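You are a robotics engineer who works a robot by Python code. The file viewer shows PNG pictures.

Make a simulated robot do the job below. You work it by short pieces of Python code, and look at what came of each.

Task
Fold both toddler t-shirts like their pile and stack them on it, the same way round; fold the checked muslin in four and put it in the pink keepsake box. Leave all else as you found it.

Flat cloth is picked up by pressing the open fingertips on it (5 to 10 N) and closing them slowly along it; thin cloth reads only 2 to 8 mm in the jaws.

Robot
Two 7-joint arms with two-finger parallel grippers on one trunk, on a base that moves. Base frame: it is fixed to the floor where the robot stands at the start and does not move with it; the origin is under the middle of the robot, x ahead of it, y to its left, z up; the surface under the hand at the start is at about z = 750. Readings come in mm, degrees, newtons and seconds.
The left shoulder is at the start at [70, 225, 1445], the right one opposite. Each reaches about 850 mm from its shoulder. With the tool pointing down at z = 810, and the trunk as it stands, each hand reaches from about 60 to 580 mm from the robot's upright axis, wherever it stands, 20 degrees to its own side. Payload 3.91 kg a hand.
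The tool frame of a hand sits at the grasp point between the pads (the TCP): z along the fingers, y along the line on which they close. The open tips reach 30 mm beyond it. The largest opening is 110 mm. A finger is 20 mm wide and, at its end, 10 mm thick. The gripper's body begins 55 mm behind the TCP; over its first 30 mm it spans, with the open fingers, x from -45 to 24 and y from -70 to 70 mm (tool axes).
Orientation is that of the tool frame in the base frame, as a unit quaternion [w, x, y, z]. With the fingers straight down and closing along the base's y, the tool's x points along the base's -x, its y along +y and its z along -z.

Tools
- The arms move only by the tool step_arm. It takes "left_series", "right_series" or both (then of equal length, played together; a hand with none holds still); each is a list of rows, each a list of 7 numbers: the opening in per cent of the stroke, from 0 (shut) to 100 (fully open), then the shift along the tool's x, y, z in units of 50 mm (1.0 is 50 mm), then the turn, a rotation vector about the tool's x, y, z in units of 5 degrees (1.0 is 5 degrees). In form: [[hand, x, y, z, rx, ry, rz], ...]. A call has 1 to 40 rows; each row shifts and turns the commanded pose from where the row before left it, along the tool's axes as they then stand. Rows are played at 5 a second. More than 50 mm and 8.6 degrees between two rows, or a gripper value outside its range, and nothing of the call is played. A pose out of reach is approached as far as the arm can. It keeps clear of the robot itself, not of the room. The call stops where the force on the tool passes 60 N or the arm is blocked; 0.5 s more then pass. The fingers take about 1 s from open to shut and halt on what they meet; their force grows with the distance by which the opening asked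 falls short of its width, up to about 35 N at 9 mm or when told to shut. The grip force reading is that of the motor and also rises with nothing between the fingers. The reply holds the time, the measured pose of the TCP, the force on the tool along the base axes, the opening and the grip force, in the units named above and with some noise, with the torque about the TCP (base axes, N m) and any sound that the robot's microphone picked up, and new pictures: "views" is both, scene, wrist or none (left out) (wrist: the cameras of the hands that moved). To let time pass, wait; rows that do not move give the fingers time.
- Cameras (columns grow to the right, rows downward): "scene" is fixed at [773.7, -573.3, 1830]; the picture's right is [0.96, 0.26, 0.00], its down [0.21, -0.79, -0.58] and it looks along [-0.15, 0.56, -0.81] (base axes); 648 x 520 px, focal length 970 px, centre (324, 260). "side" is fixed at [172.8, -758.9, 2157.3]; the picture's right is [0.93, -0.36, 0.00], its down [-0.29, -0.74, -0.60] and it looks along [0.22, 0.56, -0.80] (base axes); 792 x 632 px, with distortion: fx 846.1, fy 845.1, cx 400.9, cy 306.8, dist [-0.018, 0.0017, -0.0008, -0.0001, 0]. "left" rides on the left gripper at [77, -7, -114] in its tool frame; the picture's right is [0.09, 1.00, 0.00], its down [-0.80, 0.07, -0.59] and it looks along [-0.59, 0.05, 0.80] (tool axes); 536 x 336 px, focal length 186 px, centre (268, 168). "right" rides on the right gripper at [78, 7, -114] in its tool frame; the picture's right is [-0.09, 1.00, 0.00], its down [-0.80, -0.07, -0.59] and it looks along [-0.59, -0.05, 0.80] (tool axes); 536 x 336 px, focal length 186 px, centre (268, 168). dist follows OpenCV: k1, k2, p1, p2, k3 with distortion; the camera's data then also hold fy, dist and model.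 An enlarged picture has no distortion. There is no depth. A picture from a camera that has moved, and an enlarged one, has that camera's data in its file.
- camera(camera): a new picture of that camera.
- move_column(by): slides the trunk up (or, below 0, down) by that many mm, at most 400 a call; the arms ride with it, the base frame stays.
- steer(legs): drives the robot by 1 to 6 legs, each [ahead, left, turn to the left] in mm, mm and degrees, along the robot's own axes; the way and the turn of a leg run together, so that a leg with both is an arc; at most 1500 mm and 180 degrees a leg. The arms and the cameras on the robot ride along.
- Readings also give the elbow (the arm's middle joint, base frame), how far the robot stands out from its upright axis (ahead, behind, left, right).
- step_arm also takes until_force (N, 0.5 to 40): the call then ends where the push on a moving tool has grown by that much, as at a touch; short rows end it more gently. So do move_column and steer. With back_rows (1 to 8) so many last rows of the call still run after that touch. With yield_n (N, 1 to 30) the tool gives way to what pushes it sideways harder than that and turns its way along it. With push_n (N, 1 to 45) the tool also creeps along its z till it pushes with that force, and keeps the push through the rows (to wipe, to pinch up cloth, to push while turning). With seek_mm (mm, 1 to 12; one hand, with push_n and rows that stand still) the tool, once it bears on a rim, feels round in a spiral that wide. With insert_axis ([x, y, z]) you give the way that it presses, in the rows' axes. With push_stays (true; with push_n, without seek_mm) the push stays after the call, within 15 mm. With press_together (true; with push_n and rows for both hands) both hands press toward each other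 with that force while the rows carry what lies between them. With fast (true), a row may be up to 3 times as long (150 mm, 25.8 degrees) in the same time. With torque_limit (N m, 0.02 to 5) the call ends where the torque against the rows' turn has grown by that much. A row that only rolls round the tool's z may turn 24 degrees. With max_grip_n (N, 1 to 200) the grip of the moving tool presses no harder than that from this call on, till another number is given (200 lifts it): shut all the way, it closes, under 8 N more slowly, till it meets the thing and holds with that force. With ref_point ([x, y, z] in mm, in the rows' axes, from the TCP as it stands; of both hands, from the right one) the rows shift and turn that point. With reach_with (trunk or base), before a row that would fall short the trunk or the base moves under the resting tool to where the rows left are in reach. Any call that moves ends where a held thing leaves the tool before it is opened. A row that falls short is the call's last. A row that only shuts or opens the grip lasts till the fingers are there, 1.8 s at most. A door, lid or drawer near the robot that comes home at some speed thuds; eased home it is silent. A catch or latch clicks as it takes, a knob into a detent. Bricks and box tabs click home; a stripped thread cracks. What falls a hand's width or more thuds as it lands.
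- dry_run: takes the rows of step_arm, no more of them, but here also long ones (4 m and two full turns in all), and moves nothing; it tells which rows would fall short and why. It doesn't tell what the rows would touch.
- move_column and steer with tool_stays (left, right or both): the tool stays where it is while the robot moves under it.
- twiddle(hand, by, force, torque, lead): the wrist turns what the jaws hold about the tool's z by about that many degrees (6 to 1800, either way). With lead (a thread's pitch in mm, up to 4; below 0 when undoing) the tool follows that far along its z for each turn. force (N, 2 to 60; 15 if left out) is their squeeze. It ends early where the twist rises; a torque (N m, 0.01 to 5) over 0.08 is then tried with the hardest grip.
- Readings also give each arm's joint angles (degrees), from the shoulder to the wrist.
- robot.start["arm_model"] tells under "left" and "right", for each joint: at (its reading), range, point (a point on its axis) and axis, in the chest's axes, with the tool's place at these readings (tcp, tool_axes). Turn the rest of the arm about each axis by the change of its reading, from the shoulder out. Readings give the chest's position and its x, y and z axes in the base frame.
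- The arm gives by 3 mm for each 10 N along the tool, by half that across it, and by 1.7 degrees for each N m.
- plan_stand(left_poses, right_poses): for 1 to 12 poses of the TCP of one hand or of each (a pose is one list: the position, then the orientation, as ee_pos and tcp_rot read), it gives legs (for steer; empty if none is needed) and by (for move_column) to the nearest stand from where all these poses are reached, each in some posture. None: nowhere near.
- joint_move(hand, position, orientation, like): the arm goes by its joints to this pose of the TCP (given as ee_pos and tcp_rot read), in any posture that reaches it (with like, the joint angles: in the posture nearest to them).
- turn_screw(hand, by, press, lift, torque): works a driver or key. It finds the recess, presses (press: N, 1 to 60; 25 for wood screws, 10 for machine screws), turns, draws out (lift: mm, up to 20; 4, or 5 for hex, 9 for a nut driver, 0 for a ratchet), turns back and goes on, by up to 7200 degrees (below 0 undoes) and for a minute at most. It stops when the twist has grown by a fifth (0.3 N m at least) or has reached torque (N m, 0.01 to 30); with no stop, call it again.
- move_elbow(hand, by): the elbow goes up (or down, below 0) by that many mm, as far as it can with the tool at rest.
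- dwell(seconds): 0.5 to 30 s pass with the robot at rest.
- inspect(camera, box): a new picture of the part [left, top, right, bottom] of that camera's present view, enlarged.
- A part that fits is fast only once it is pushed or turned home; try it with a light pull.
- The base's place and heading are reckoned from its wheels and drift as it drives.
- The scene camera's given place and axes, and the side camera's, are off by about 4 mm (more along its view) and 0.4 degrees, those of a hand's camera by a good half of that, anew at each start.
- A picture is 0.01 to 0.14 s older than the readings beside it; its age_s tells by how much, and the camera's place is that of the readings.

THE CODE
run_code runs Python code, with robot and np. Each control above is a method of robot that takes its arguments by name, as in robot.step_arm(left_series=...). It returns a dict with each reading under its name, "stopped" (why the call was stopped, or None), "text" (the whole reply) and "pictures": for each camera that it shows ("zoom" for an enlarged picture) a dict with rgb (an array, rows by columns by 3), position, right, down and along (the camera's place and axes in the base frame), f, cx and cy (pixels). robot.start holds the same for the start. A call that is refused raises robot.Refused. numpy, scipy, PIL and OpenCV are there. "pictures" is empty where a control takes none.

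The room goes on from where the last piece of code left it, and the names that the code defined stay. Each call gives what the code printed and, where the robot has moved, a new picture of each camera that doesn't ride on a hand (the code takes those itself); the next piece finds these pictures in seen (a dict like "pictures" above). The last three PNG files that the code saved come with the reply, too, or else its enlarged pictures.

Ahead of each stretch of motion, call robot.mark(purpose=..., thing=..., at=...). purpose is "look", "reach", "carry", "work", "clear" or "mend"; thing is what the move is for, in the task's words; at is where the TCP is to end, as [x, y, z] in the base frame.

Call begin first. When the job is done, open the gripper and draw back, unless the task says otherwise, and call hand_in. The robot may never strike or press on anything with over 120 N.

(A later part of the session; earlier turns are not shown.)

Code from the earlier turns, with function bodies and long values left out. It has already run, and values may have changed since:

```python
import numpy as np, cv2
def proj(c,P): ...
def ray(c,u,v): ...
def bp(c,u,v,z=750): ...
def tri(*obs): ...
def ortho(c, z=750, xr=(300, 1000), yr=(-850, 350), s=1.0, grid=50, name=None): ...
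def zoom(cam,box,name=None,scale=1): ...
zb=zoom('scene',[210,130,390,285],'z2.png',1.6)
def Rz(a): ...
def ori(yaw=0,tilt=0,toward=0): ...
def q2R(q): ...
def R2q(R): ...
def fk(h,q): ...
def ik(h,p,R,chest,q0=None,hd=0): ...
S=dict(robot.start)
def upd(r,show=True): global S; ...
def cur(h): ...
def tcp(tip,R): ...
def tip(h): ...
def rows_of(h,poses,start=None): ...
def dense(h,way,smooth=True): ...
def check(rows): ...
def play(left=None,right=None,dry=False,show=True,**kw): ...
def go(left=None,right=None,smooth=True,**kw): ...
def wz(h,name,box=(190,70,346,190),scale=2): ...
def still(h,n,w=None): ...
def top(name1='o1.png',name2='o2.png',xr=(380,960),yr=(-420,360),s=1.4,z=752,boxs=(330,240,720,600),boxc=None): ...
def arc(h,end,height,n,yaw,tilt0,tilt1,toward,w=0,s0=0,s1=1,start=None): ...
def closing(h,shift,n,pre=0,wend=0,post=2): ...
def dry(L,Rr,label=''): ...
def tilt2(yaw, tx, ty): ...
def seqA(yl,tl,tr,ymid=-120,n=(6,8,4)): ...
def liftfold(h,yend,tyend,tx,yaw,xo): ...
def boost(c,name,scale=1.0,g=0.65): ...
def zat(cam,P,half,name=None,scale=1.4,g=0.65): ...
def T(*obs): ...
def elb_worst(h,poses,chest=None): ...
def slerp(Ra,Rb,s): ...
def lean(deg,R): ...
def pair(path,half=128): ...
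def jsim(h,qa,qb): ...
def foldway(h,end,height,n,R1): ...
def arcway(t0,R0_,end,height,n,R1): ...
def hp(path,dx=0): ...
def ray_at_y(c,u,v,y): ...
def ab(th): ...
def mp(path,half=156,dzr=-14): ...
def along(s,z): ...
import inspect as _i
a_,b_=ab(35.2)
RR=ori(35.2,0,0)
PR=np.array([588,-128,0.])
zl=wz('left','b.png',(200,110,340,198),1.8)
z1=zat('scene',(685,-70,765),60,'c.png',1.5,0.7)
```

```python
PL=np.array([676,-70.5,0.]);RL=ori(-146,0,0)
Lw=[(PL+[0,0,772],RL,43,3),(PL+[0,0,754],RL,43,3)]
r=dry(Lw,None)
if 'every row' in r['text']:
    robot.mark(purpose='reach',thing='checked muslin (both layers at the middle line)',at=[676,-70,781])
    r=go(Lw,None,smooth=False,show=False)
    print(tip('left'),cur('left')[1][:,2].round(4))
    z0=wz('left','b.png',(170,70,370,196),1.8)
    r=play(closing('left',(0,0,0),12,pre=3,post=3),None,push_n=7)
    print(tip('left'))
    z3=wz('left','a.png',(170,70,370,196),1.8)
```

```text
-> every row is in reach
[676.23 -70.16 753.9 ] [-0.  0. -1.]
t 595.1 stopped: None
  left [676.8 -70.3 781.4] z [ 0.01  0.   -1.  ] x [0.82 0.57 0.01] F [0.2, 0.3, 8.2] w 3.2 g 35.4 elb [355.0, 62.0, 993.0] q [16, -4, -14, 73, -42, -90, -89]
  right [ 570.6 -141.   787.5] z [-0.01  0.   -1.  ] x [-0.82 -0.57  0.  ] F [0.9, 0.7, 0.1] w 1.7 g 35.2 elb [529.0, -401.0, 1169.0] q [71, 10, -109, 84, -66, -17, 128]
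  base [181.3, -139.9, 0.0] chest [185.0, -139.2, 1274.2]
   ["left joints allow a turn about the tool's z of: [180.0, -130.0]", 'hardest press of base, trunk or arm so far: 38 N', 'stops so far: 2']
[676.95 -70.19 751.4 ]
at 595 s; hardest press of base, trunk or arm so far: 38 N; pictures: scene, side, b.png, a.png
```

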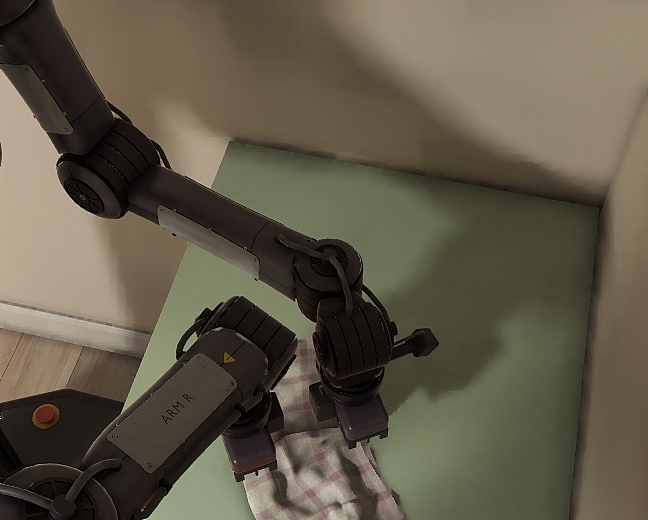

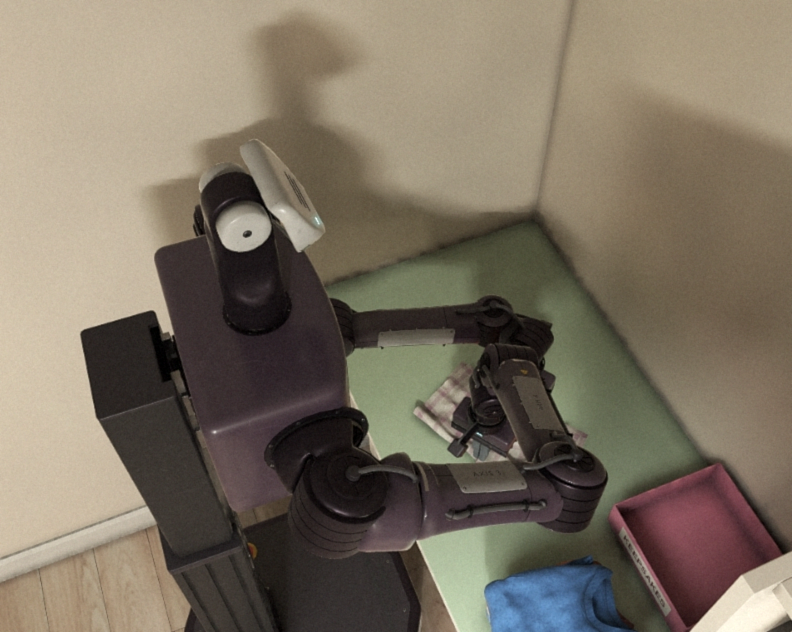

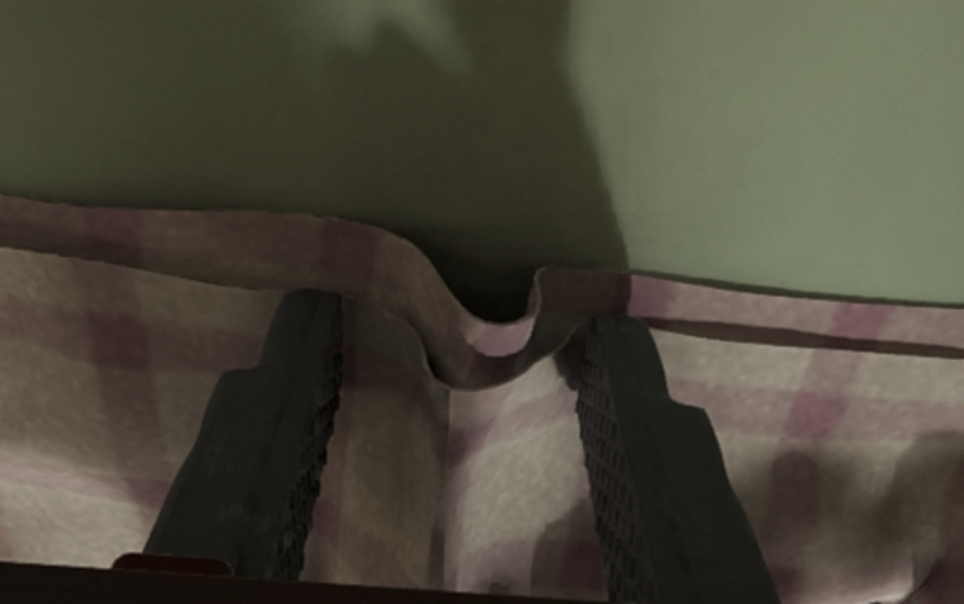

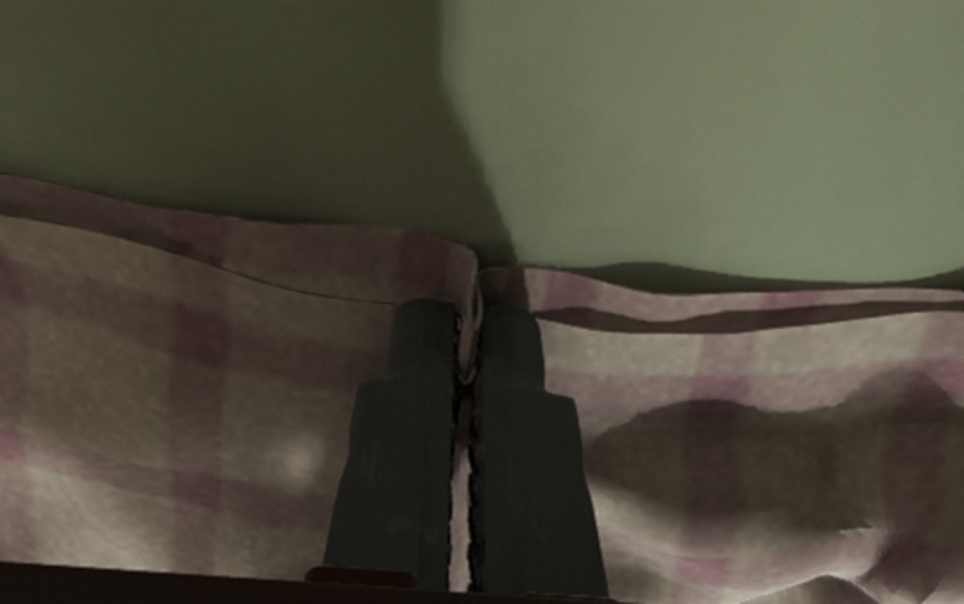

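```python
def hang(c,az,tilt=0,toward=0,half=64.5,dz=5):
    c=np.array(c,float);d=np.array([np.cos(np.radians(az)),np.sin(np.radians(az)),0])
    return (c+d*half-[0,0,dz],ori(az-180,tilt,toward)),(c-d*half+[0,0,dz],ori(az,tilt,toward))
def hways(path):
    L=[];Rr=[]
    for c,az,tl_,tw,n,w in path:
        (pl,Rl),(pr,Rr_)=hang(c,az,tl_,tw);L.append((pl,Rl,w,n));Rr.append((pr,Rr_,w,n))
    return L,Rr
Lw,Rw=hways([((624,-106,800),34,0,0,4,0),((628,-106,870),36,2,0,5,0),((640,-108,925),42,6,0,4,0)])
r=dry(Lw,Rw)
print(elb_worst('left',dense('left',Lw)),elb_worst('right',dense('right',Rw)))
if 'every row' in r['text']:
    robot.mark(purpose='work',thing='checked muslin (second fold: lift by the middle line)',at=[685,-65,950])
    r=go(Lw,Rw)
    print(tip('left'),tip('right'))
    z2=wz('left','b.png',(150,50,390,200),1.8)
    z3=wz('right','a.png',(150,50,390,200),1.8)
    z1=zat('scene',(640,-108,850),170,'c.png',1.5,0.7)
```

```text
-> every row is in reach
[97, 93, 90, 86, 81, 77, 73, 69, 65, 61, 57, 54, 50] [133, 130, 127, 124, 121, 118, 116, 113, 111, 108, 105, 103, 100]
t 599.0 stopped: None
  left [684.6 -64.7 947.3] z [ 0.1 -0.  -1. ] x [0.75 0.66 0.07] F [1.0, 0.6, -0.7] w 3.2 g 35.1 elb [352.0, 48.0, 993.0] q [16, -6, -18, 100, -7, -112, -114]
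  right [ 588.9 -151.5  959.5] z [ 0.11  0.   -0.99] x [-0.73 -0.67 -0.08] F [0.3, -0.6, 0.6] w 1.7 g 35.0 elb [542.0, -423.0, 1314.0] q [99, 15, -109, 108, -72, -3, 140]
  base [181.3, -139.9, 0.0] chest [186.0, -139.4, 1273.4]
   ["left joints allow a turn about the tool's z of: [20.0, -80.0]", "right joints allow a turn about the tool's z of: [30.0, -160.0]", 'hardest press of base, trunk or arm so far: 38 N', 'stops so far: 2']
[687.56 -64.73 917.45] [ 592.1  -151.48  929.67]
at 601 s; hardest press of base, trunk or arm so far: 38 N; pictures: scene, side, b.png, a.png, c.png
```

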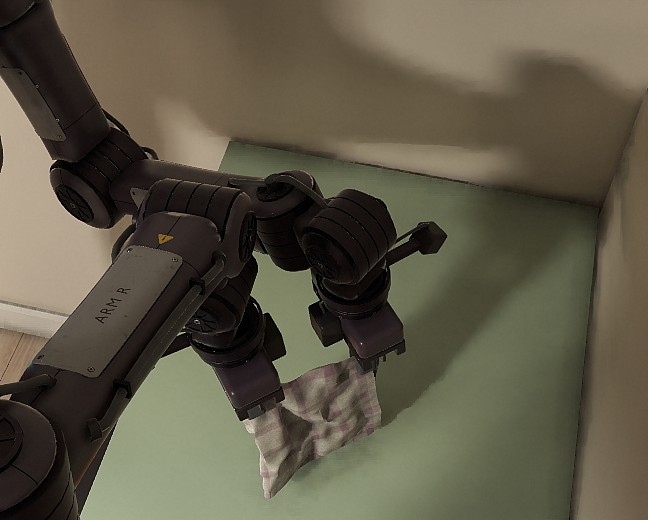

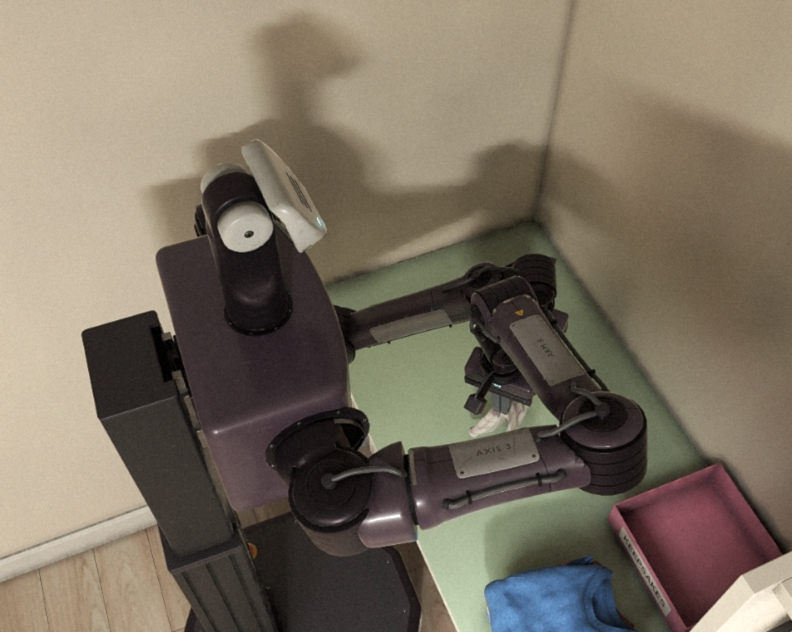

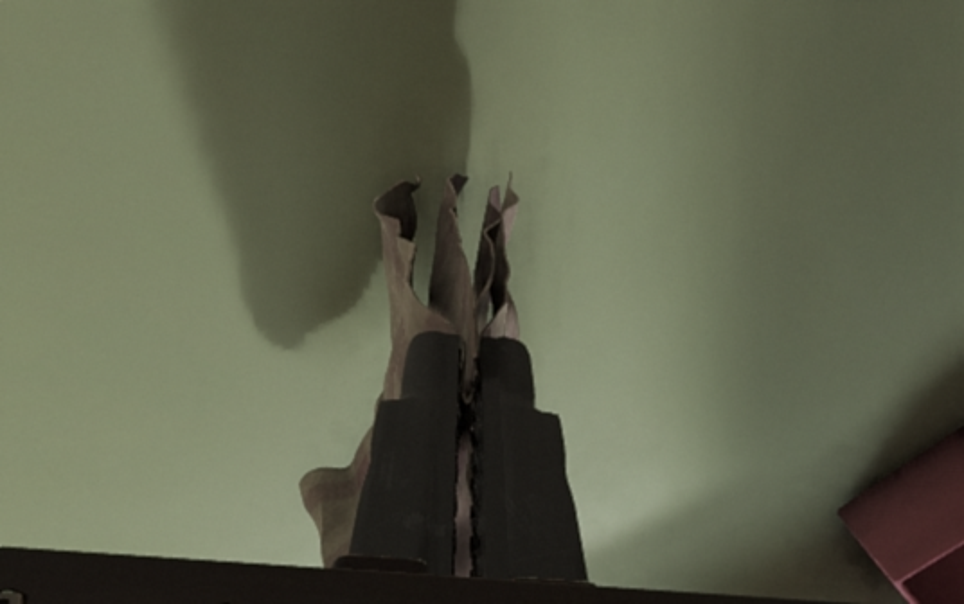

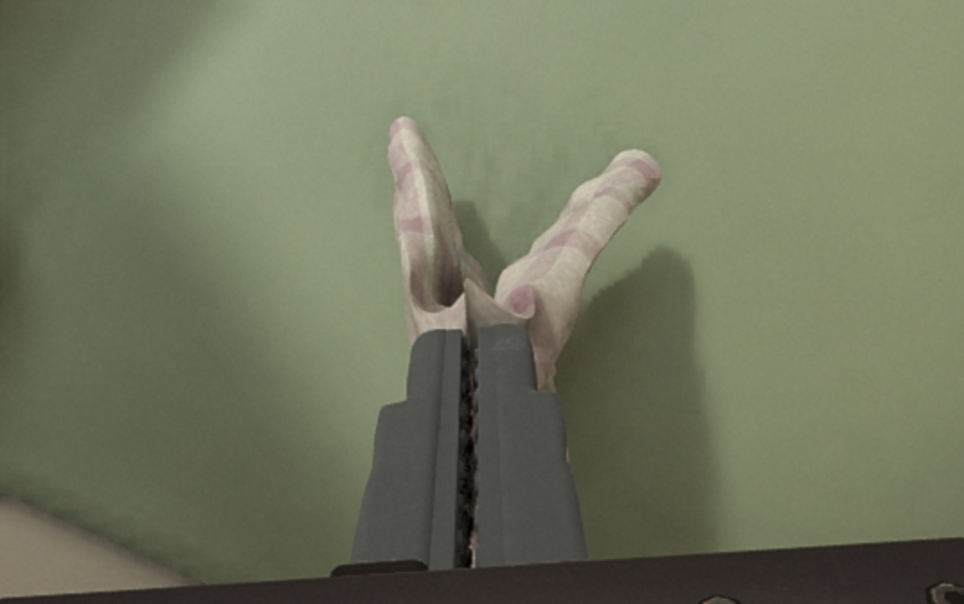

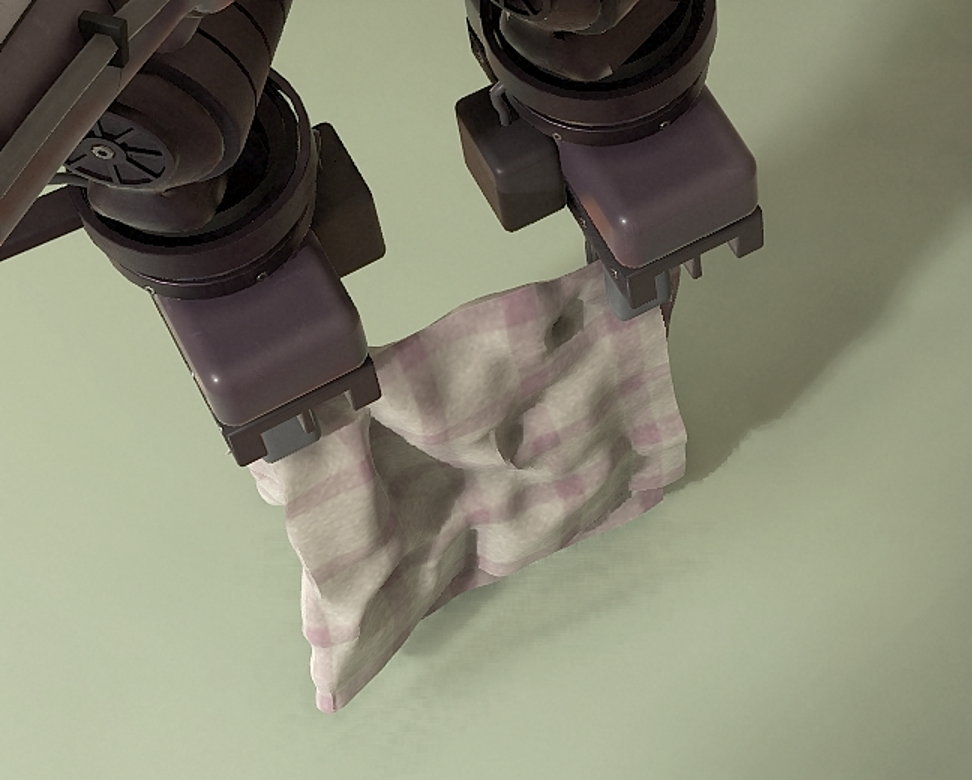

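```python
print({k:v for k,v in S.items() if 'out' in k or 'stand' in k or 'chest' in k})
c=robot.camera(camera='side')['pictures']['side']
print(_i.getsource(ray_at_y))
for yy in (-260,-290,-310): print(yy,ray_at_y(c,243,507,yy),ray_at_y(c,290,496,yy))
zoom('side',(120,300,440,560),'a.png',1.3)
zb=zoom('side',(560,420,792,632));ortho(zb,808,(600,960),(-680,-280),2.2,grid=20,name='o1.png')
for base,hd,cz in [((205,-200),-18,1220),((210,-200),-18,1240),((215,-205),-18,1240),((215,-215),-14,1240)]:
    ch=np.array([base[0],base[1],cz],float)+Rz(hd)@np.array([4,0,0])
    print(base,hd,cz,'bin',np.hypot(base[0]-300,base[1]+605).round())
    for (x,z,tl) in [(685,930,30),(800,860,35),(890,768,37),(910,770,37)]:
        o=[]
        for h,y,yaw,q0 in (('left',-378,-90,[20,0,-13,70,20,-80,-60]),('right',-507,90,[20,0,0,70,0,-80,60])):
            R=ori(yaw,tl,0);o.append(ik(h,tcp(np.array([x,y,z],float),R),R,ch,q0,hd))
        print('  ',x,z,tl,[(a.astype(int).tolist(),b,c_.astype(int).tolist()) for a,b,c_ in o])
```

```text
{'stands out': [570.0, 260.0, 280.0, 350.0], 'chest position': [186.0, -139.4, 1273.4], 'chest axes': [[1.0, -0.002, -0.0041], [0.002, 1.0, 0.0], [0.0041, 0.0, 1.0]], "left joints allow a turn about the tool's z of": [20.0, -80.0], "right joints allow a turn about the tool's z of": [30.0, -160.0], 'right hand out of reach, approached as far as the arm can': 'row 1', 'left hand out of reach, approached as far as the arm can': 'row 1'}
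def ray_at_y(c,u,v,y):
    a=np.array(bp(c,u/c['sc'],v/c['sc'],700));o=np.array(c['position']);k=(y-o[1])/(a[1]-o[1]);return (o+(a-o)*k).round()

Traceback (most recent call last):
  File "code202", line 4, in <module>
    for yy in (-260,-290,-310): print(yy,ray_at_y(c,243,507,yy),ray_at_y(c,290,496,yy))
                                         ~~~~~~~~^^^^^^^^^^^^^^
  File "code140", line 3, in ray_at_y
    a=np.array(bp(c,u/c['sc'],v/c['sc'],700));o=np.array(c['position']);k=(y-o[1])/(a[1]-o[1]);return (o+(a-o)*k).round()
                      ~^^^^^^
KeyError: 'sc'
at 601 s; hardest press of base, trunk or arm so far: 38 N; pictures: none, as the robot has not moved
```

```python
c['sc']=1
for yy in (-260,-290,-310): print(yy,ray_at_y(c,243,507,yy),ray_at_y(c,290,496,yy))
zoom('side',(120,300,440,560),'a.png',1.3)
zb=zoom('side',(560,447,792,632));ortho(zb,808,(600,960),(-680,-280),2.2,grid=20,name='o1.png')
for base,hd,cz in [((205,-200),-18,1220),((210,-200),-18,1240),((220,-205),-18,1250),((215,-215),-14,1240)]:
    ch=np.array([base[0],base[1],cz],float)+Rz(hd)@np.array([4,0,0])
    print(base,hd,cz,'bin',np.hypot(base[0]-300,base[1]+605).round())
    for (x,z,tl) in [(685,930,30),(800,860,35),(890,768,37),(910,770,37)]:
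        o=[]
        for h,y,yaw,q0 in (('left',-378,-90,[20,0,-13,70,20,-80,-60]),('right',-507,90,[20,0,0,70,0,-80,60])):
            R=ori(yaw,tl,0);o.append(ik(h,tcp(np.array([x,y,z],float),R),R,ch,q0,hd))
        print('  ',x,z,tl,[(a.astype(int).tolist(),b,c_.astype(int).tolist()) for a,b,c_ in o])
```

```text
-260 [ 145. -260. 1125.] [ 207. -260. 1110.]
-290 [ 147. -290. 1187.] [ 205. -290. 1173.]
-310 [ 148. -310. 1228.] [ 204. -310. 1215.]
(205, -200) -18 1220 bin 416.0
   685 930 30 [([36, 6, -58, 102, 14, -108, -31], 0.0, [522, -51, 984]), ([15, -21, 15, 111, -56, -99, -70], 0.0, [322, -367, 953])]
   800 860 35 [([36, 3, -54, 79, 29, -86, -50], 0.0, [520, -65, 985]), ([39, 22, -33, 81, -55, -53, -20], 0.0, [352, -593, 1011])]
   890 768 37 [([39, -10, -38, 44, 25, -57, -57], 0.0, [512, -129, 1004]), ([52, 10, -50, 41, -30, -31, -36], 0.0, [423, -545, 1047])]
   910 770 37 [([44, -11, -36, 37, 22, -55, -56], 0.0, [524, -140, 1020]), ([56, 4, -49, 29, -29, -28, -40], 0.0, [446, -522, 1065])]
(210, -200) -18 1240 bin 415.0
   685 930 30 [([35, 7, -60, 101, 16, -106, -30], 0.0, [524, -44, 1000]), ([15, -21, 18, 110, -67, -97, -61], 0.0, [325, -368, 972])]
   800 860 35 [([35, 3, -55, 78, 31, -83, -51], 0.0, [518, -65, 1000]), ([37, 24, -35, 81, -51, -51, -22], 0.0, [348, -597, 1028])]
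   890 768 37 [([39, -11, -38, 41, 25, -54, -56], 0.0, [514, -133, 1023]), ([51, 9, -53, 39, -28, -29, -36], 0.0, [427, -542, 1064])]
   910 770 37 [([43, -12, -36, 33, 22, -51, -54], 0.0, [526, -144, 1041]), ([56, 3, -51, 26, -27, -25, -41], 0.0, [451, -515, 1083])]
(220, -205) -18 1250 bin 408.0
   685 930 30 [([34, 9, -62, 103, 16, -106, -29], 0.0, [531, -41, 1007]), ([12, -20, 17, 111, -69, -96, -59], 0.0, [323, -372, 977])]
   800 860 35 [([33, 4, -57, 79, 32, -83, -50], 0.0, [524, -62, 1005]), ([36, 25, -37, 83, -49, -51, -21], 0.0, [349, -605, 1034])]
   890 768 37 [([37, -10, -39, 43, 26, -54, -56], 0.0, [516, -131, 1024]), ([49, 11, -54, 42, -27, -29, -34], 0.0, [428, -551, 1066])]
   910 770 37 [([41, -11, -37, 36, 23, -52, -55], 0.0, [529, -142, 1040]), ([54, 5, -53, 30, -27, -26, -38], 0.0, [451, -528, 1082])]
(215, -215) -14 1240 bin 399.0
   685 930 30 [([35, 6, -62, 101, 16, -106, -31], 0.0, [514, -46, 999]), ([10, -21, 18, 116, -61, -97, -65], 0.0, [321, -369, 966])]
   800 860 35 [([34, 1, -57, 78, 30, -83, -52], 0.0, [509, -69, 999]), ([33, 28, -32, 87, -52, -52, -18], 0.0, [355, -616, 1023])]
   890 768 37 [([39, -13, -40, 40, 24, -53, -56], 0.0, [508, -139, 1026]), ([47, 16, -51, 50, -29, -33, -32], 0.0, [427, -572, 1049])]
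   910 770 37 [([44, -15, -38, 32, 21, -50, -54], 0.0, [521, -150, 1045]), ([50, 12, -51, 41, -28, -30, -34], 0.0, [447, -555, 1061])]
at 601 s; hardest press of base, trunk or arm so far: 38 N; pictures: a.png, o1.png
```

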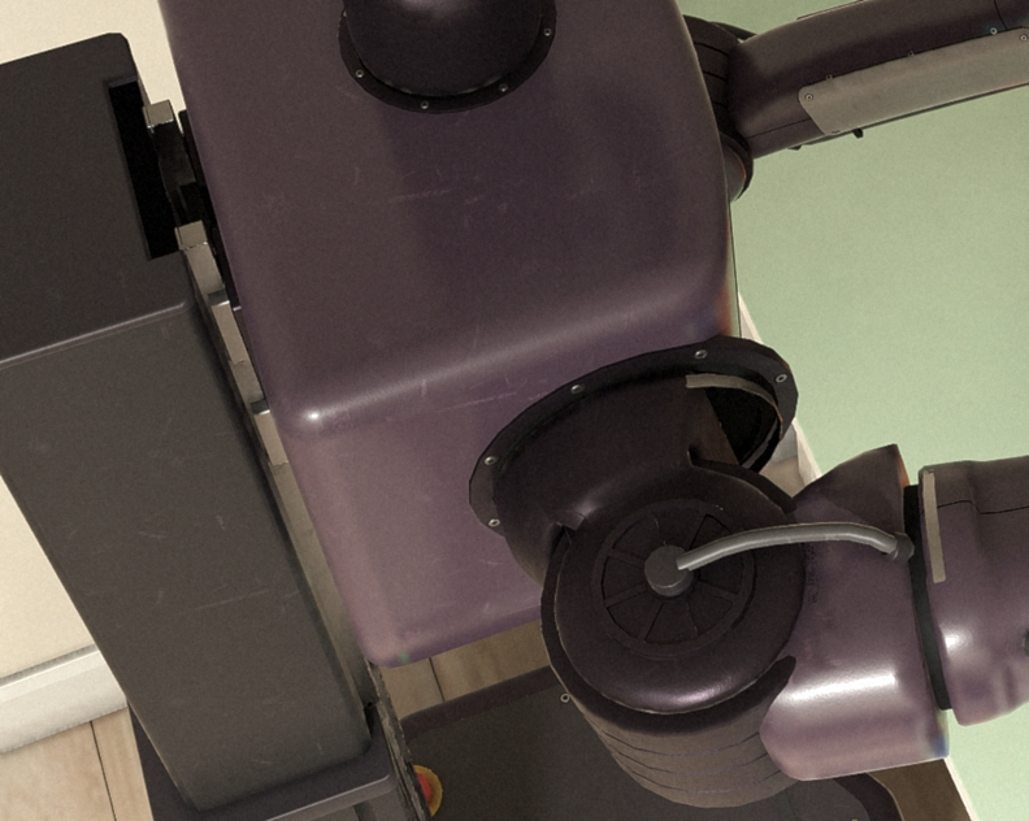

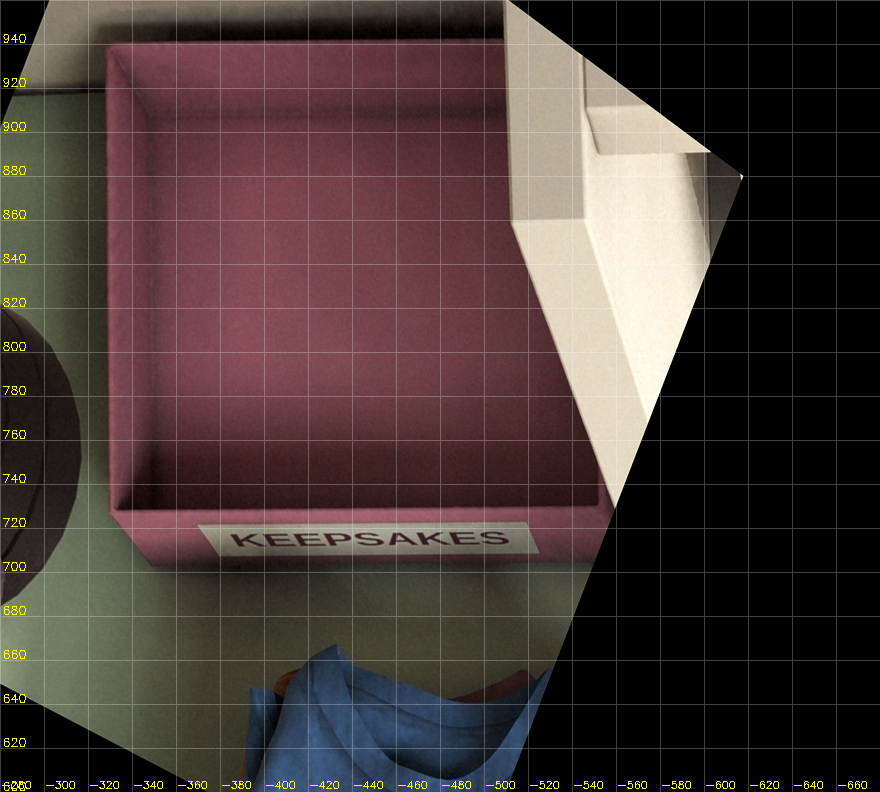

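```python
Lw,Rw=hways([((715,-132,952),70,18,5,6,0),((790,-160,970),96,31,14,5,0),((836,-181.5,975),108,37,18,4,0)])
r=dry(Lw,Rw)
print(elb_worst('left',dense('left',Lw)),elb_worst('right',dense('right',Rw)))
if 'every row' in r['text']:
    robot.mark(purpose='carry',thing='checked muslin (to the keepsake box)',at=[799,-126,994])
    r=go(Lw,Rw)
    print(tip('left'),tip('right'))
    z2=wz('left','b.png',(130,30,410,205),1.8)
    z3=wz('right','a.png',(130,30,410,205),1.8)
    z1=zat('side',(830,-180,900),170,'c.png',1.3,0.7)
```

```text
-> every row is in reach
[50, 51, 52, 54, 56, 60, 65, 72, 80, 89, 99, 108, 118, 129, 140] [95, 90, 86, 81, 76, 72, 68, 65, 62, 59, 56, 57, 57, 58, 59]
t 604.8 stopped: None
  left [ 798.8 -125.   993.4] z [ 0.57  0.18 -0.8 ] x [-0.31  0.95 -0.  ] F [2.0, 0.6, 1.1] w 3.2 g 35.1 elb [457.0, 98.0, 1054.0] q [41, 6, -53, 84, 22, -92, -45]
  right [ 838.4 -248.7 1004. ] z [ 0.58  0.19 -0.8 ] x [ 0.3  -0.95 -0.  ] F [-1.4, -2.3, 2.5] w 1.7 g 35.1 elb [513.0, -496.0, 1338.0] q [106, 29, -124, 88, -36, -10, 42]
  base [181.3, -139.9, 0.0] chest [186.8, -140.2, 1273.3]
   ["left joints allow a turn about the tool's z of: [220.0, -280.0]", "right joints allow a turn about the tool's z of: [150.0, -170.0]", 'hardest press of base, trunk or arm so far: 38 N', 'stops so far: 2']
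[ 815.96 -119.46  969.43] [ 855.67 -243.08  980.12]
at 606 s; hardest press of base, trunk or arm so far: 38 N; pictures: scene, side, b.png, a.png, c.png
```

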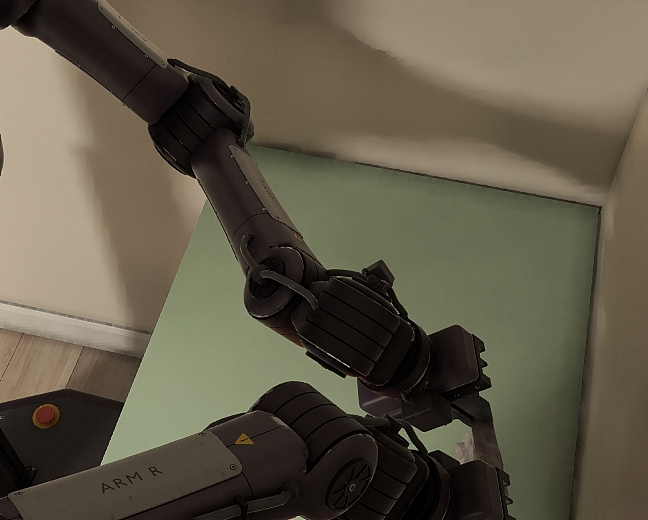

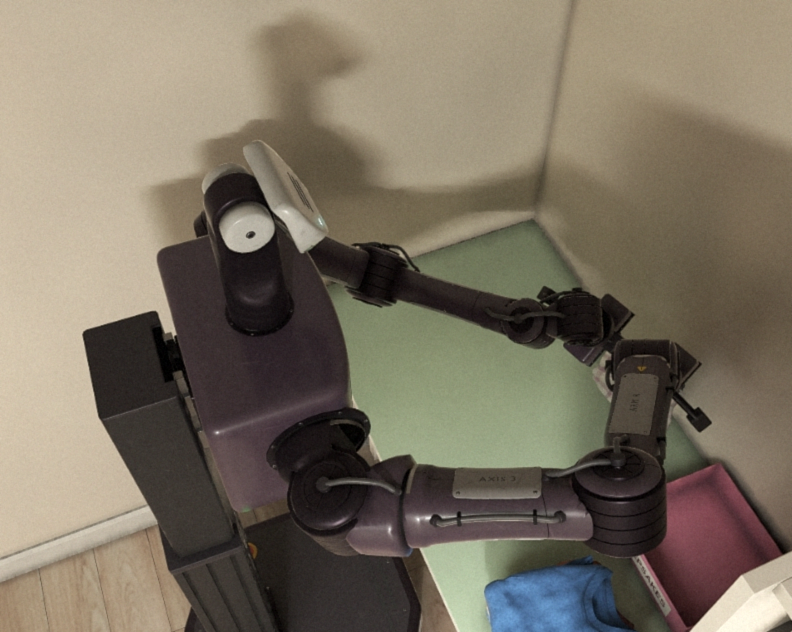

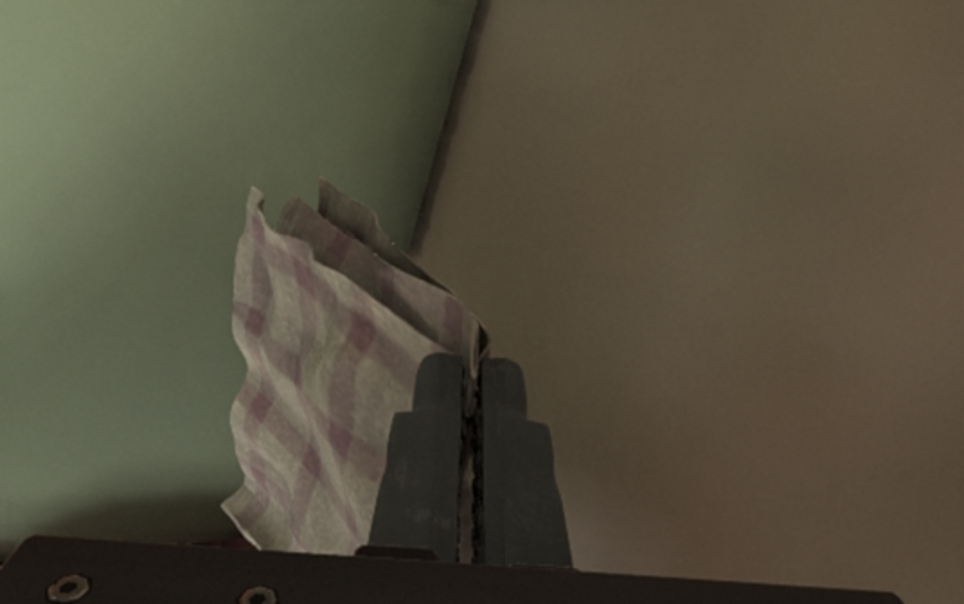

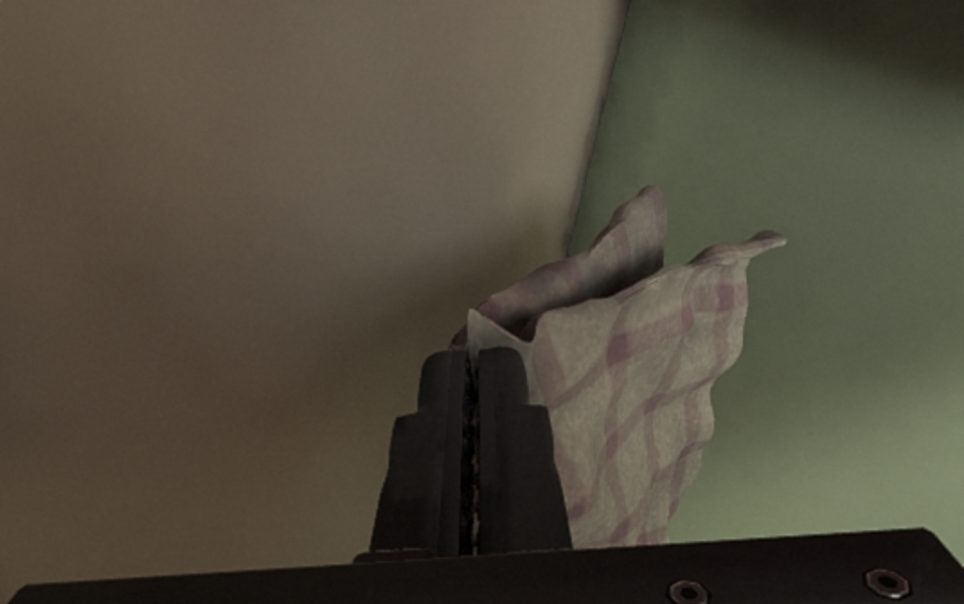

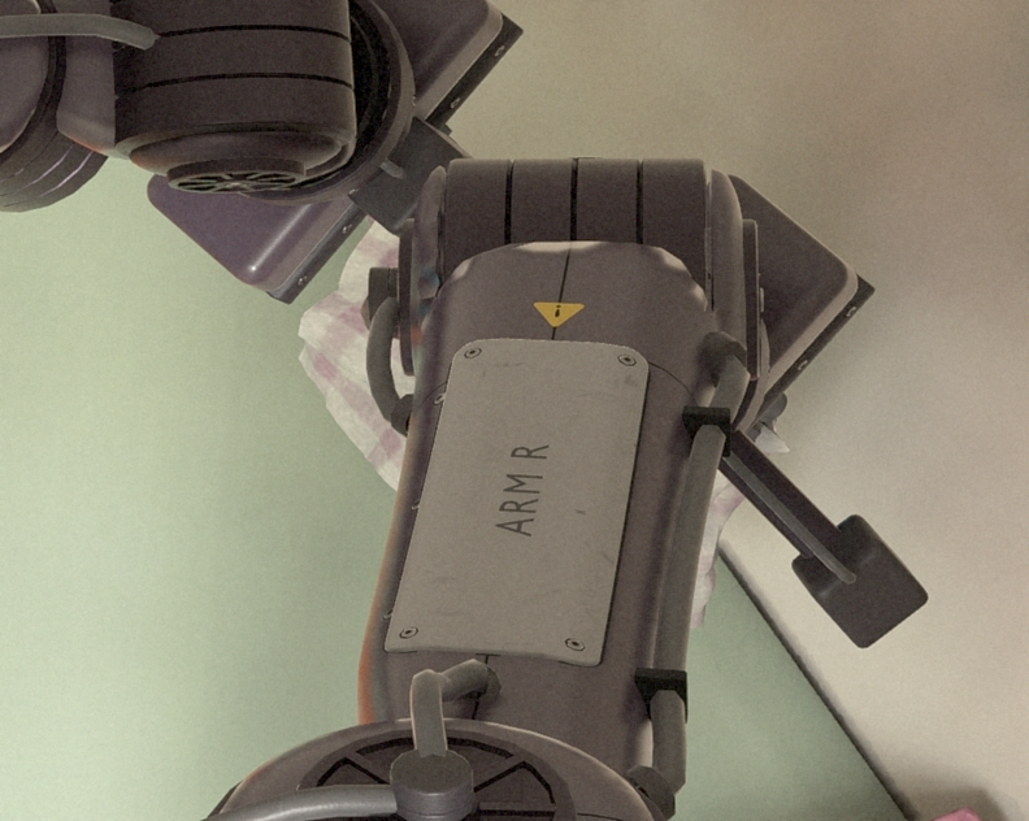

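```python
robot.mark(purpose='carry',thing='checked muslin (elbow in, to pass the wardrobe)',at=[838,-249,1004])
r=upd(robot.move_elbow(hand='right',by=-330))
print(r['text'][-400:])
def after(P,base,hd):
    b0=np.array(S['robot x, y, heading'][:2]+[0]);h0=S['robot x, y, heading'][2]
    return (Rz(hd-h0)@(np.array(P,float)-b0)+[base[0],base[1],0]).round()
print(after(S['right_elbow'],(205,-200),-18),after(S['left_elbow'],(205,-200),-18),after(tip('left'),(205,-200),-18),after(tip('right'),(205,-200),-18))
```

```text
t 609.3 stopped: None
  left [ 798.7 -124.6  993.6] z [ 0.57  0.18 -0.8 ] x [-0.31  0.95 -0.  ] F [3.5, 0.1, 0.3] w 3.2 g 35.0 elb [457.0, 97.0, 1056.0] q [41, 5, -53, 84, 24, -92, -47]
  right [ 838.5 -247.9 1003.3] z [ 0.57  0.18 -0.8 ] x [ 0.31 -0.95  0.  ] F [-1.6, -1.6, 2.3] w 1.7 g 34.8 elb [443.0, -409.0, 1048.0] q [37, 9, -14, 83, -62, -68, -30]
  base [181.3, -139.9, 0.0] chest [186.4, -139.7, 1274.5]
0, -409.0, 1048.0]
right hand out of reach, approached as far as the arm can: row 1
trunk travel left (down, up): [-769.0, 171.0]
robot x, y, heading: [181.3, -139.9, 0.0]
stands out: [690.0, 260.0, 310.0, 330.0]
chest position: [186.4, -139.7, 1274.5]
chest axes: [[1.0, -0.002, -0.0045], [0.002, 1.0, 0.0003], [0.0045, -0.0003, 1.0]]
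hardest press of base, trunk or arm so far: 38 N
stops so far: 2
[ 371. -537. 1048.] [ 540.  -60. 1056.] [ 815. -376.  970.] [ 815. -506.  979.]
at 610 s; hardest press of base, trunk or arm so far: 38 N; pictures: scene, side
```

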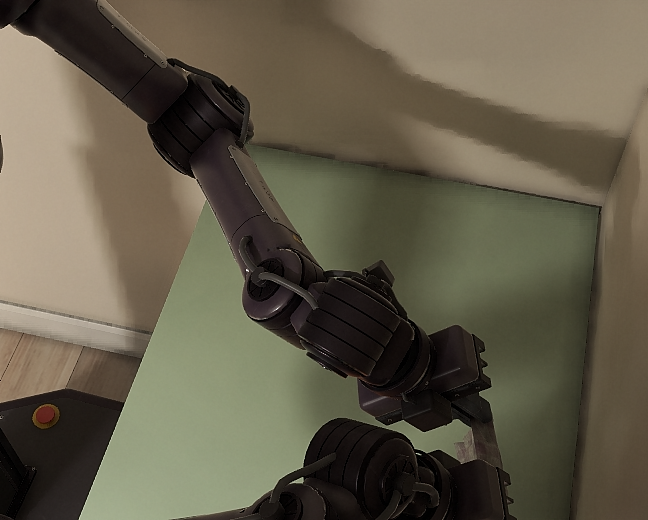

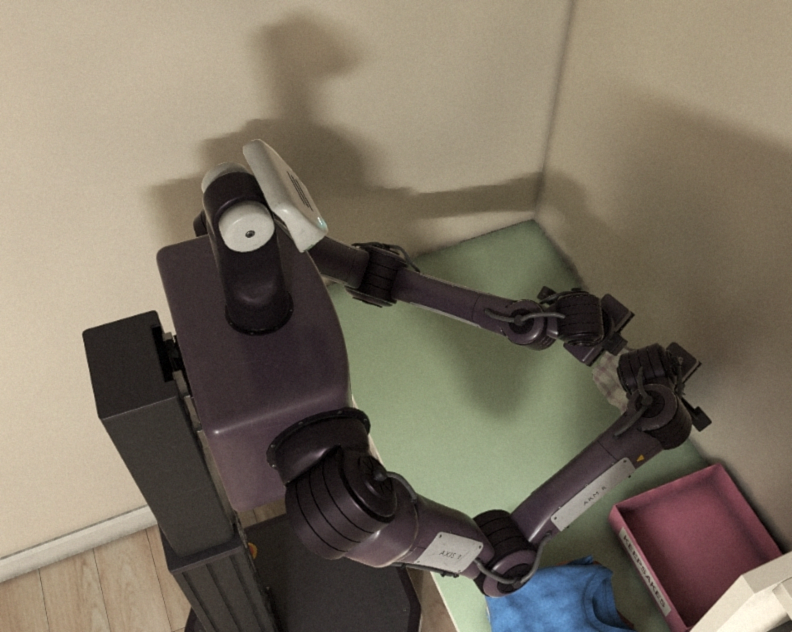

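```python
robot.mark(purpose='carry',thing='checked muslin (to the keepsake box)',at=[679,-506,1003])
d=Rz(9)@np.array([87-181.3,-200+139.9,0])/0.996
r=upd(robot.steer(legs=[[float(d[0]),float(d[1]),-18]]))
print(tip('left'),tip('right'))
z2=wz('left','b.png',(60,30,410,250),1.8)
z3=wz('right','a.png',(130,30,480,250),1.8)
z1=zat('side',(740,-430,880),170,'c.png',1.3,0.7)
```

```text
t 611.6 stopped: None
  left [ 676.2 -378.3  993.8] z [ 0.6 -0.  -0.8] x [-0.  1. -0.] F [2.5, 0.6, 1.0] w 3.2 g 35.5 elb [420.0, -62.0, 1056.0] q [41, 5, -53, 84, 24, -92, -47]
  right [ 675.6 -508.1 1003.8] z [ 0.6 -0.  -0.8] x [-0. -1.  0.] F [-1.8, -0.9, 2.2] w 1.7 g 35.0 elb [250.0, -539.0, 1049.0] q [37, 10, -14, 83, -62, -68, -30]
  base [81.7, -204.3, -18.1] chest [89.0, -203.0, 1274.4]
[ 694.26 -378.33  969.85] [ 693.66 -508.15  979.85]
at 614 s; hardest press of base, trunk or arm so far: 38 N; pictures: scene, side, b.png, a.png, c.png
```

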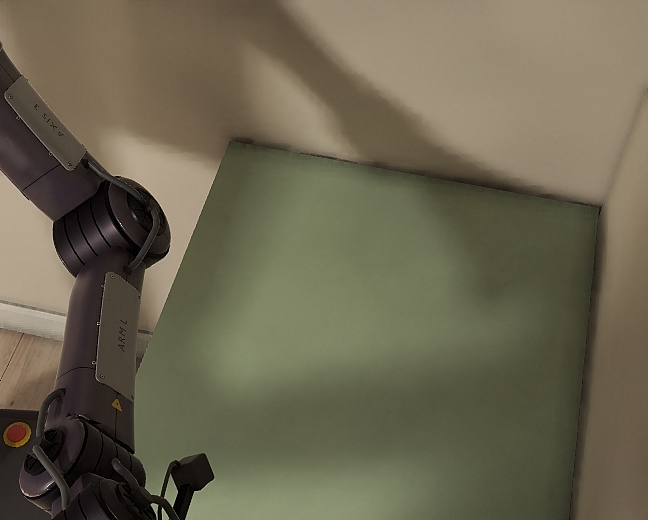

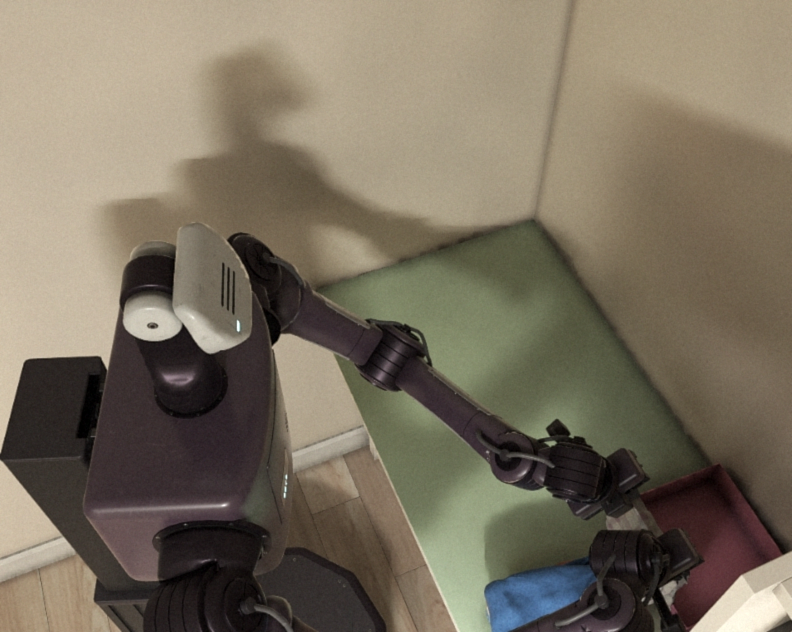

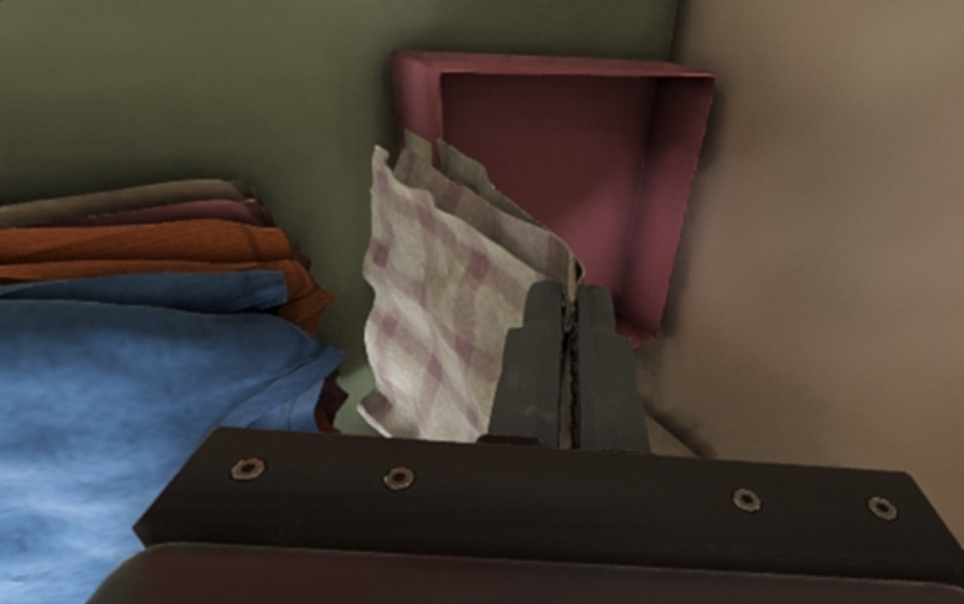

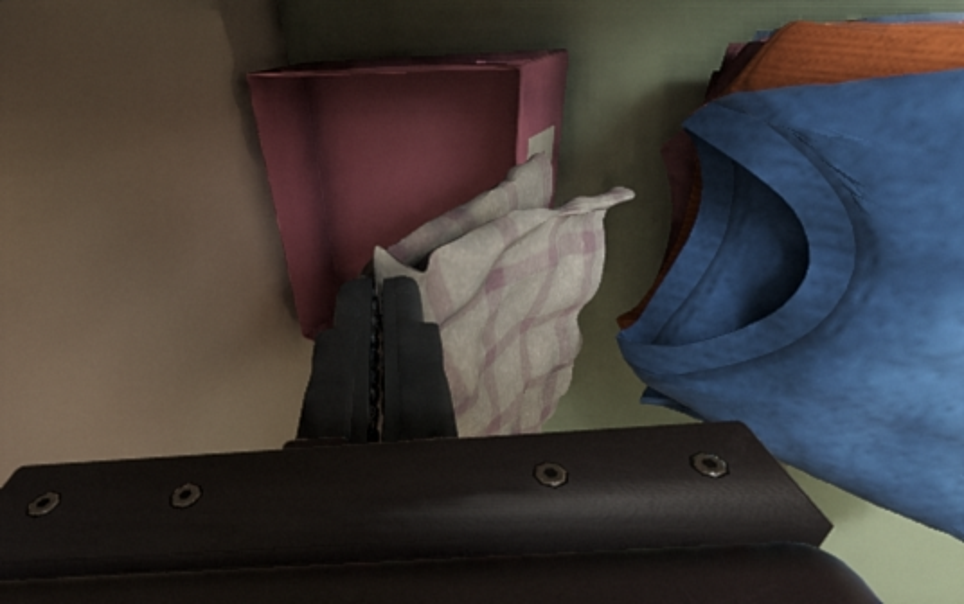

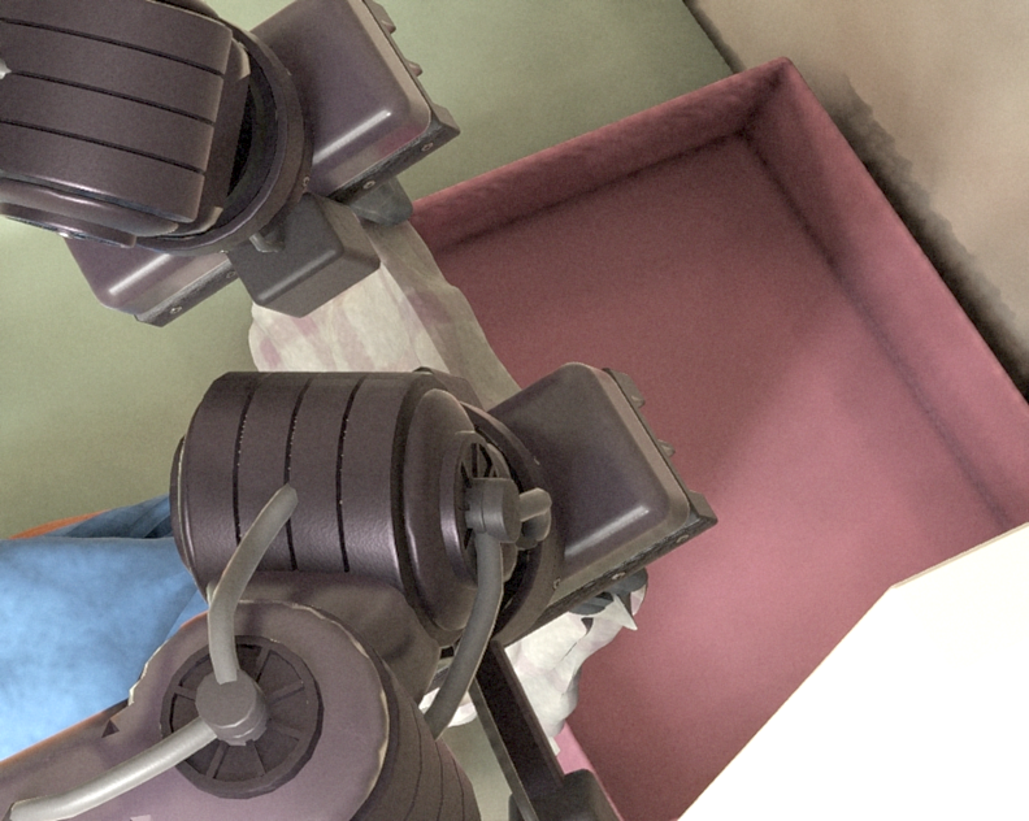

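```python
z2['sc']=1.8;z3['sc']=1.8
def B(c,u,v,z): return np.round(bp(c,u/c['sc'],v/c['sc'],z),0)
print('near-left',B(z2,441,72,808),'far-left',B(z2,716,74,808),'near-right',B(z3,519,68,808),'far-right',B(z3,248,73,808))
print('far-left tri',T((z2,716,74),(z3,305,337)),'far-right tri',T((z2,655,342),(z3,248,73)))
print('-x crease corner',T((z2,358,408),(z3,633,193)))
for n,(u,v) in dict(c1=(377,147),c2=(407,150),c3=(407,131),c4=(440,139)).items(): print(n,B(z2,u,v,835))
print('+x crease corner',B(z3,545,154,832))
```

```text
near-left [ 727. -334.  808.] far-left [ 936. -332.  808.] near-right [ 729. -553.  808.] far-right [ 939. -554.  808.]
far-left tri (array([ 933., -332.,  810.]), 0.1) far-right tri (array([ 932., -554.,  811.]), 1.1)
-x crease corner (array([ 656., -504.,  830.]), 3.5)
c1 [ 682. -360.  835.]
c2 [ 696. -362.  835.]
c3 [ 697. -354.  835.]
c4 [ 712. -358.  835.]
+x crease corner [ 702. -519.  832.]
at 614 s; hardest press of base, trunk or arm so far: 38 N; pictures: none, as the robot has not moved
```

```python
robot.mark(purpose='carry',thing='checked muslin (into the keepsake box)',at=[795,-509,911])
r=upd(robot.move_column(by=-92),False);print(r['stopped'],tip('left'),tip('right'))
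if r['stopped'] is None:
    hd=S['robot x, y, heading'][2]
    d=Rz(-hd)@np.array([119,-1,0])
    r=upd(robot.steer(legs=[[float(d[0]),float(d[1]),0]]))
    print(tip('left'),tip('right'))
z2=wz('left','b.png',(60,30,410,250),1.8)
z3=wz('right','a.png',(130,30,480,250),1.8)
z1=zat('side',(780,-430,850),170,'c.png',1.3,0.7)
```

```text
None [ 694.46 -377.83  878.45] [ 693.2  -507.69  889.17]
t 617.8 stopped: None
  left [ 796.2 -377.4  901.8] z [ 0.6  0.  -0.8] x [-0.  1. -0.] F [2.6, 0.0, 1.2] w 3.2 g 34.6 elb [539.0, -62.0, 964.0] q [41, 5, -53, 84, 24, -92, -46]
  right [ 796.  -507.5  912.2] z [ 0.6 -0.  -0.8] x [ 0. -1.  0.] F [-1.7, -1.2, 2.6] w 1.7 g 35.5 elb [370.0, -539.0, 956.0] q [37, 10, -14, 83, -62, -68, -30]
  base [202.5, -200.6, -18.0] chest [208.7, -203.6, 1182.4]
[ 814.23 -377.36  877.82] [ 814.1  -507.57  888.27]
at 618 s; hardest press of base, trunk or arm so far: 38 N; pictures: scene, side, b.png, a.png, c.png
```

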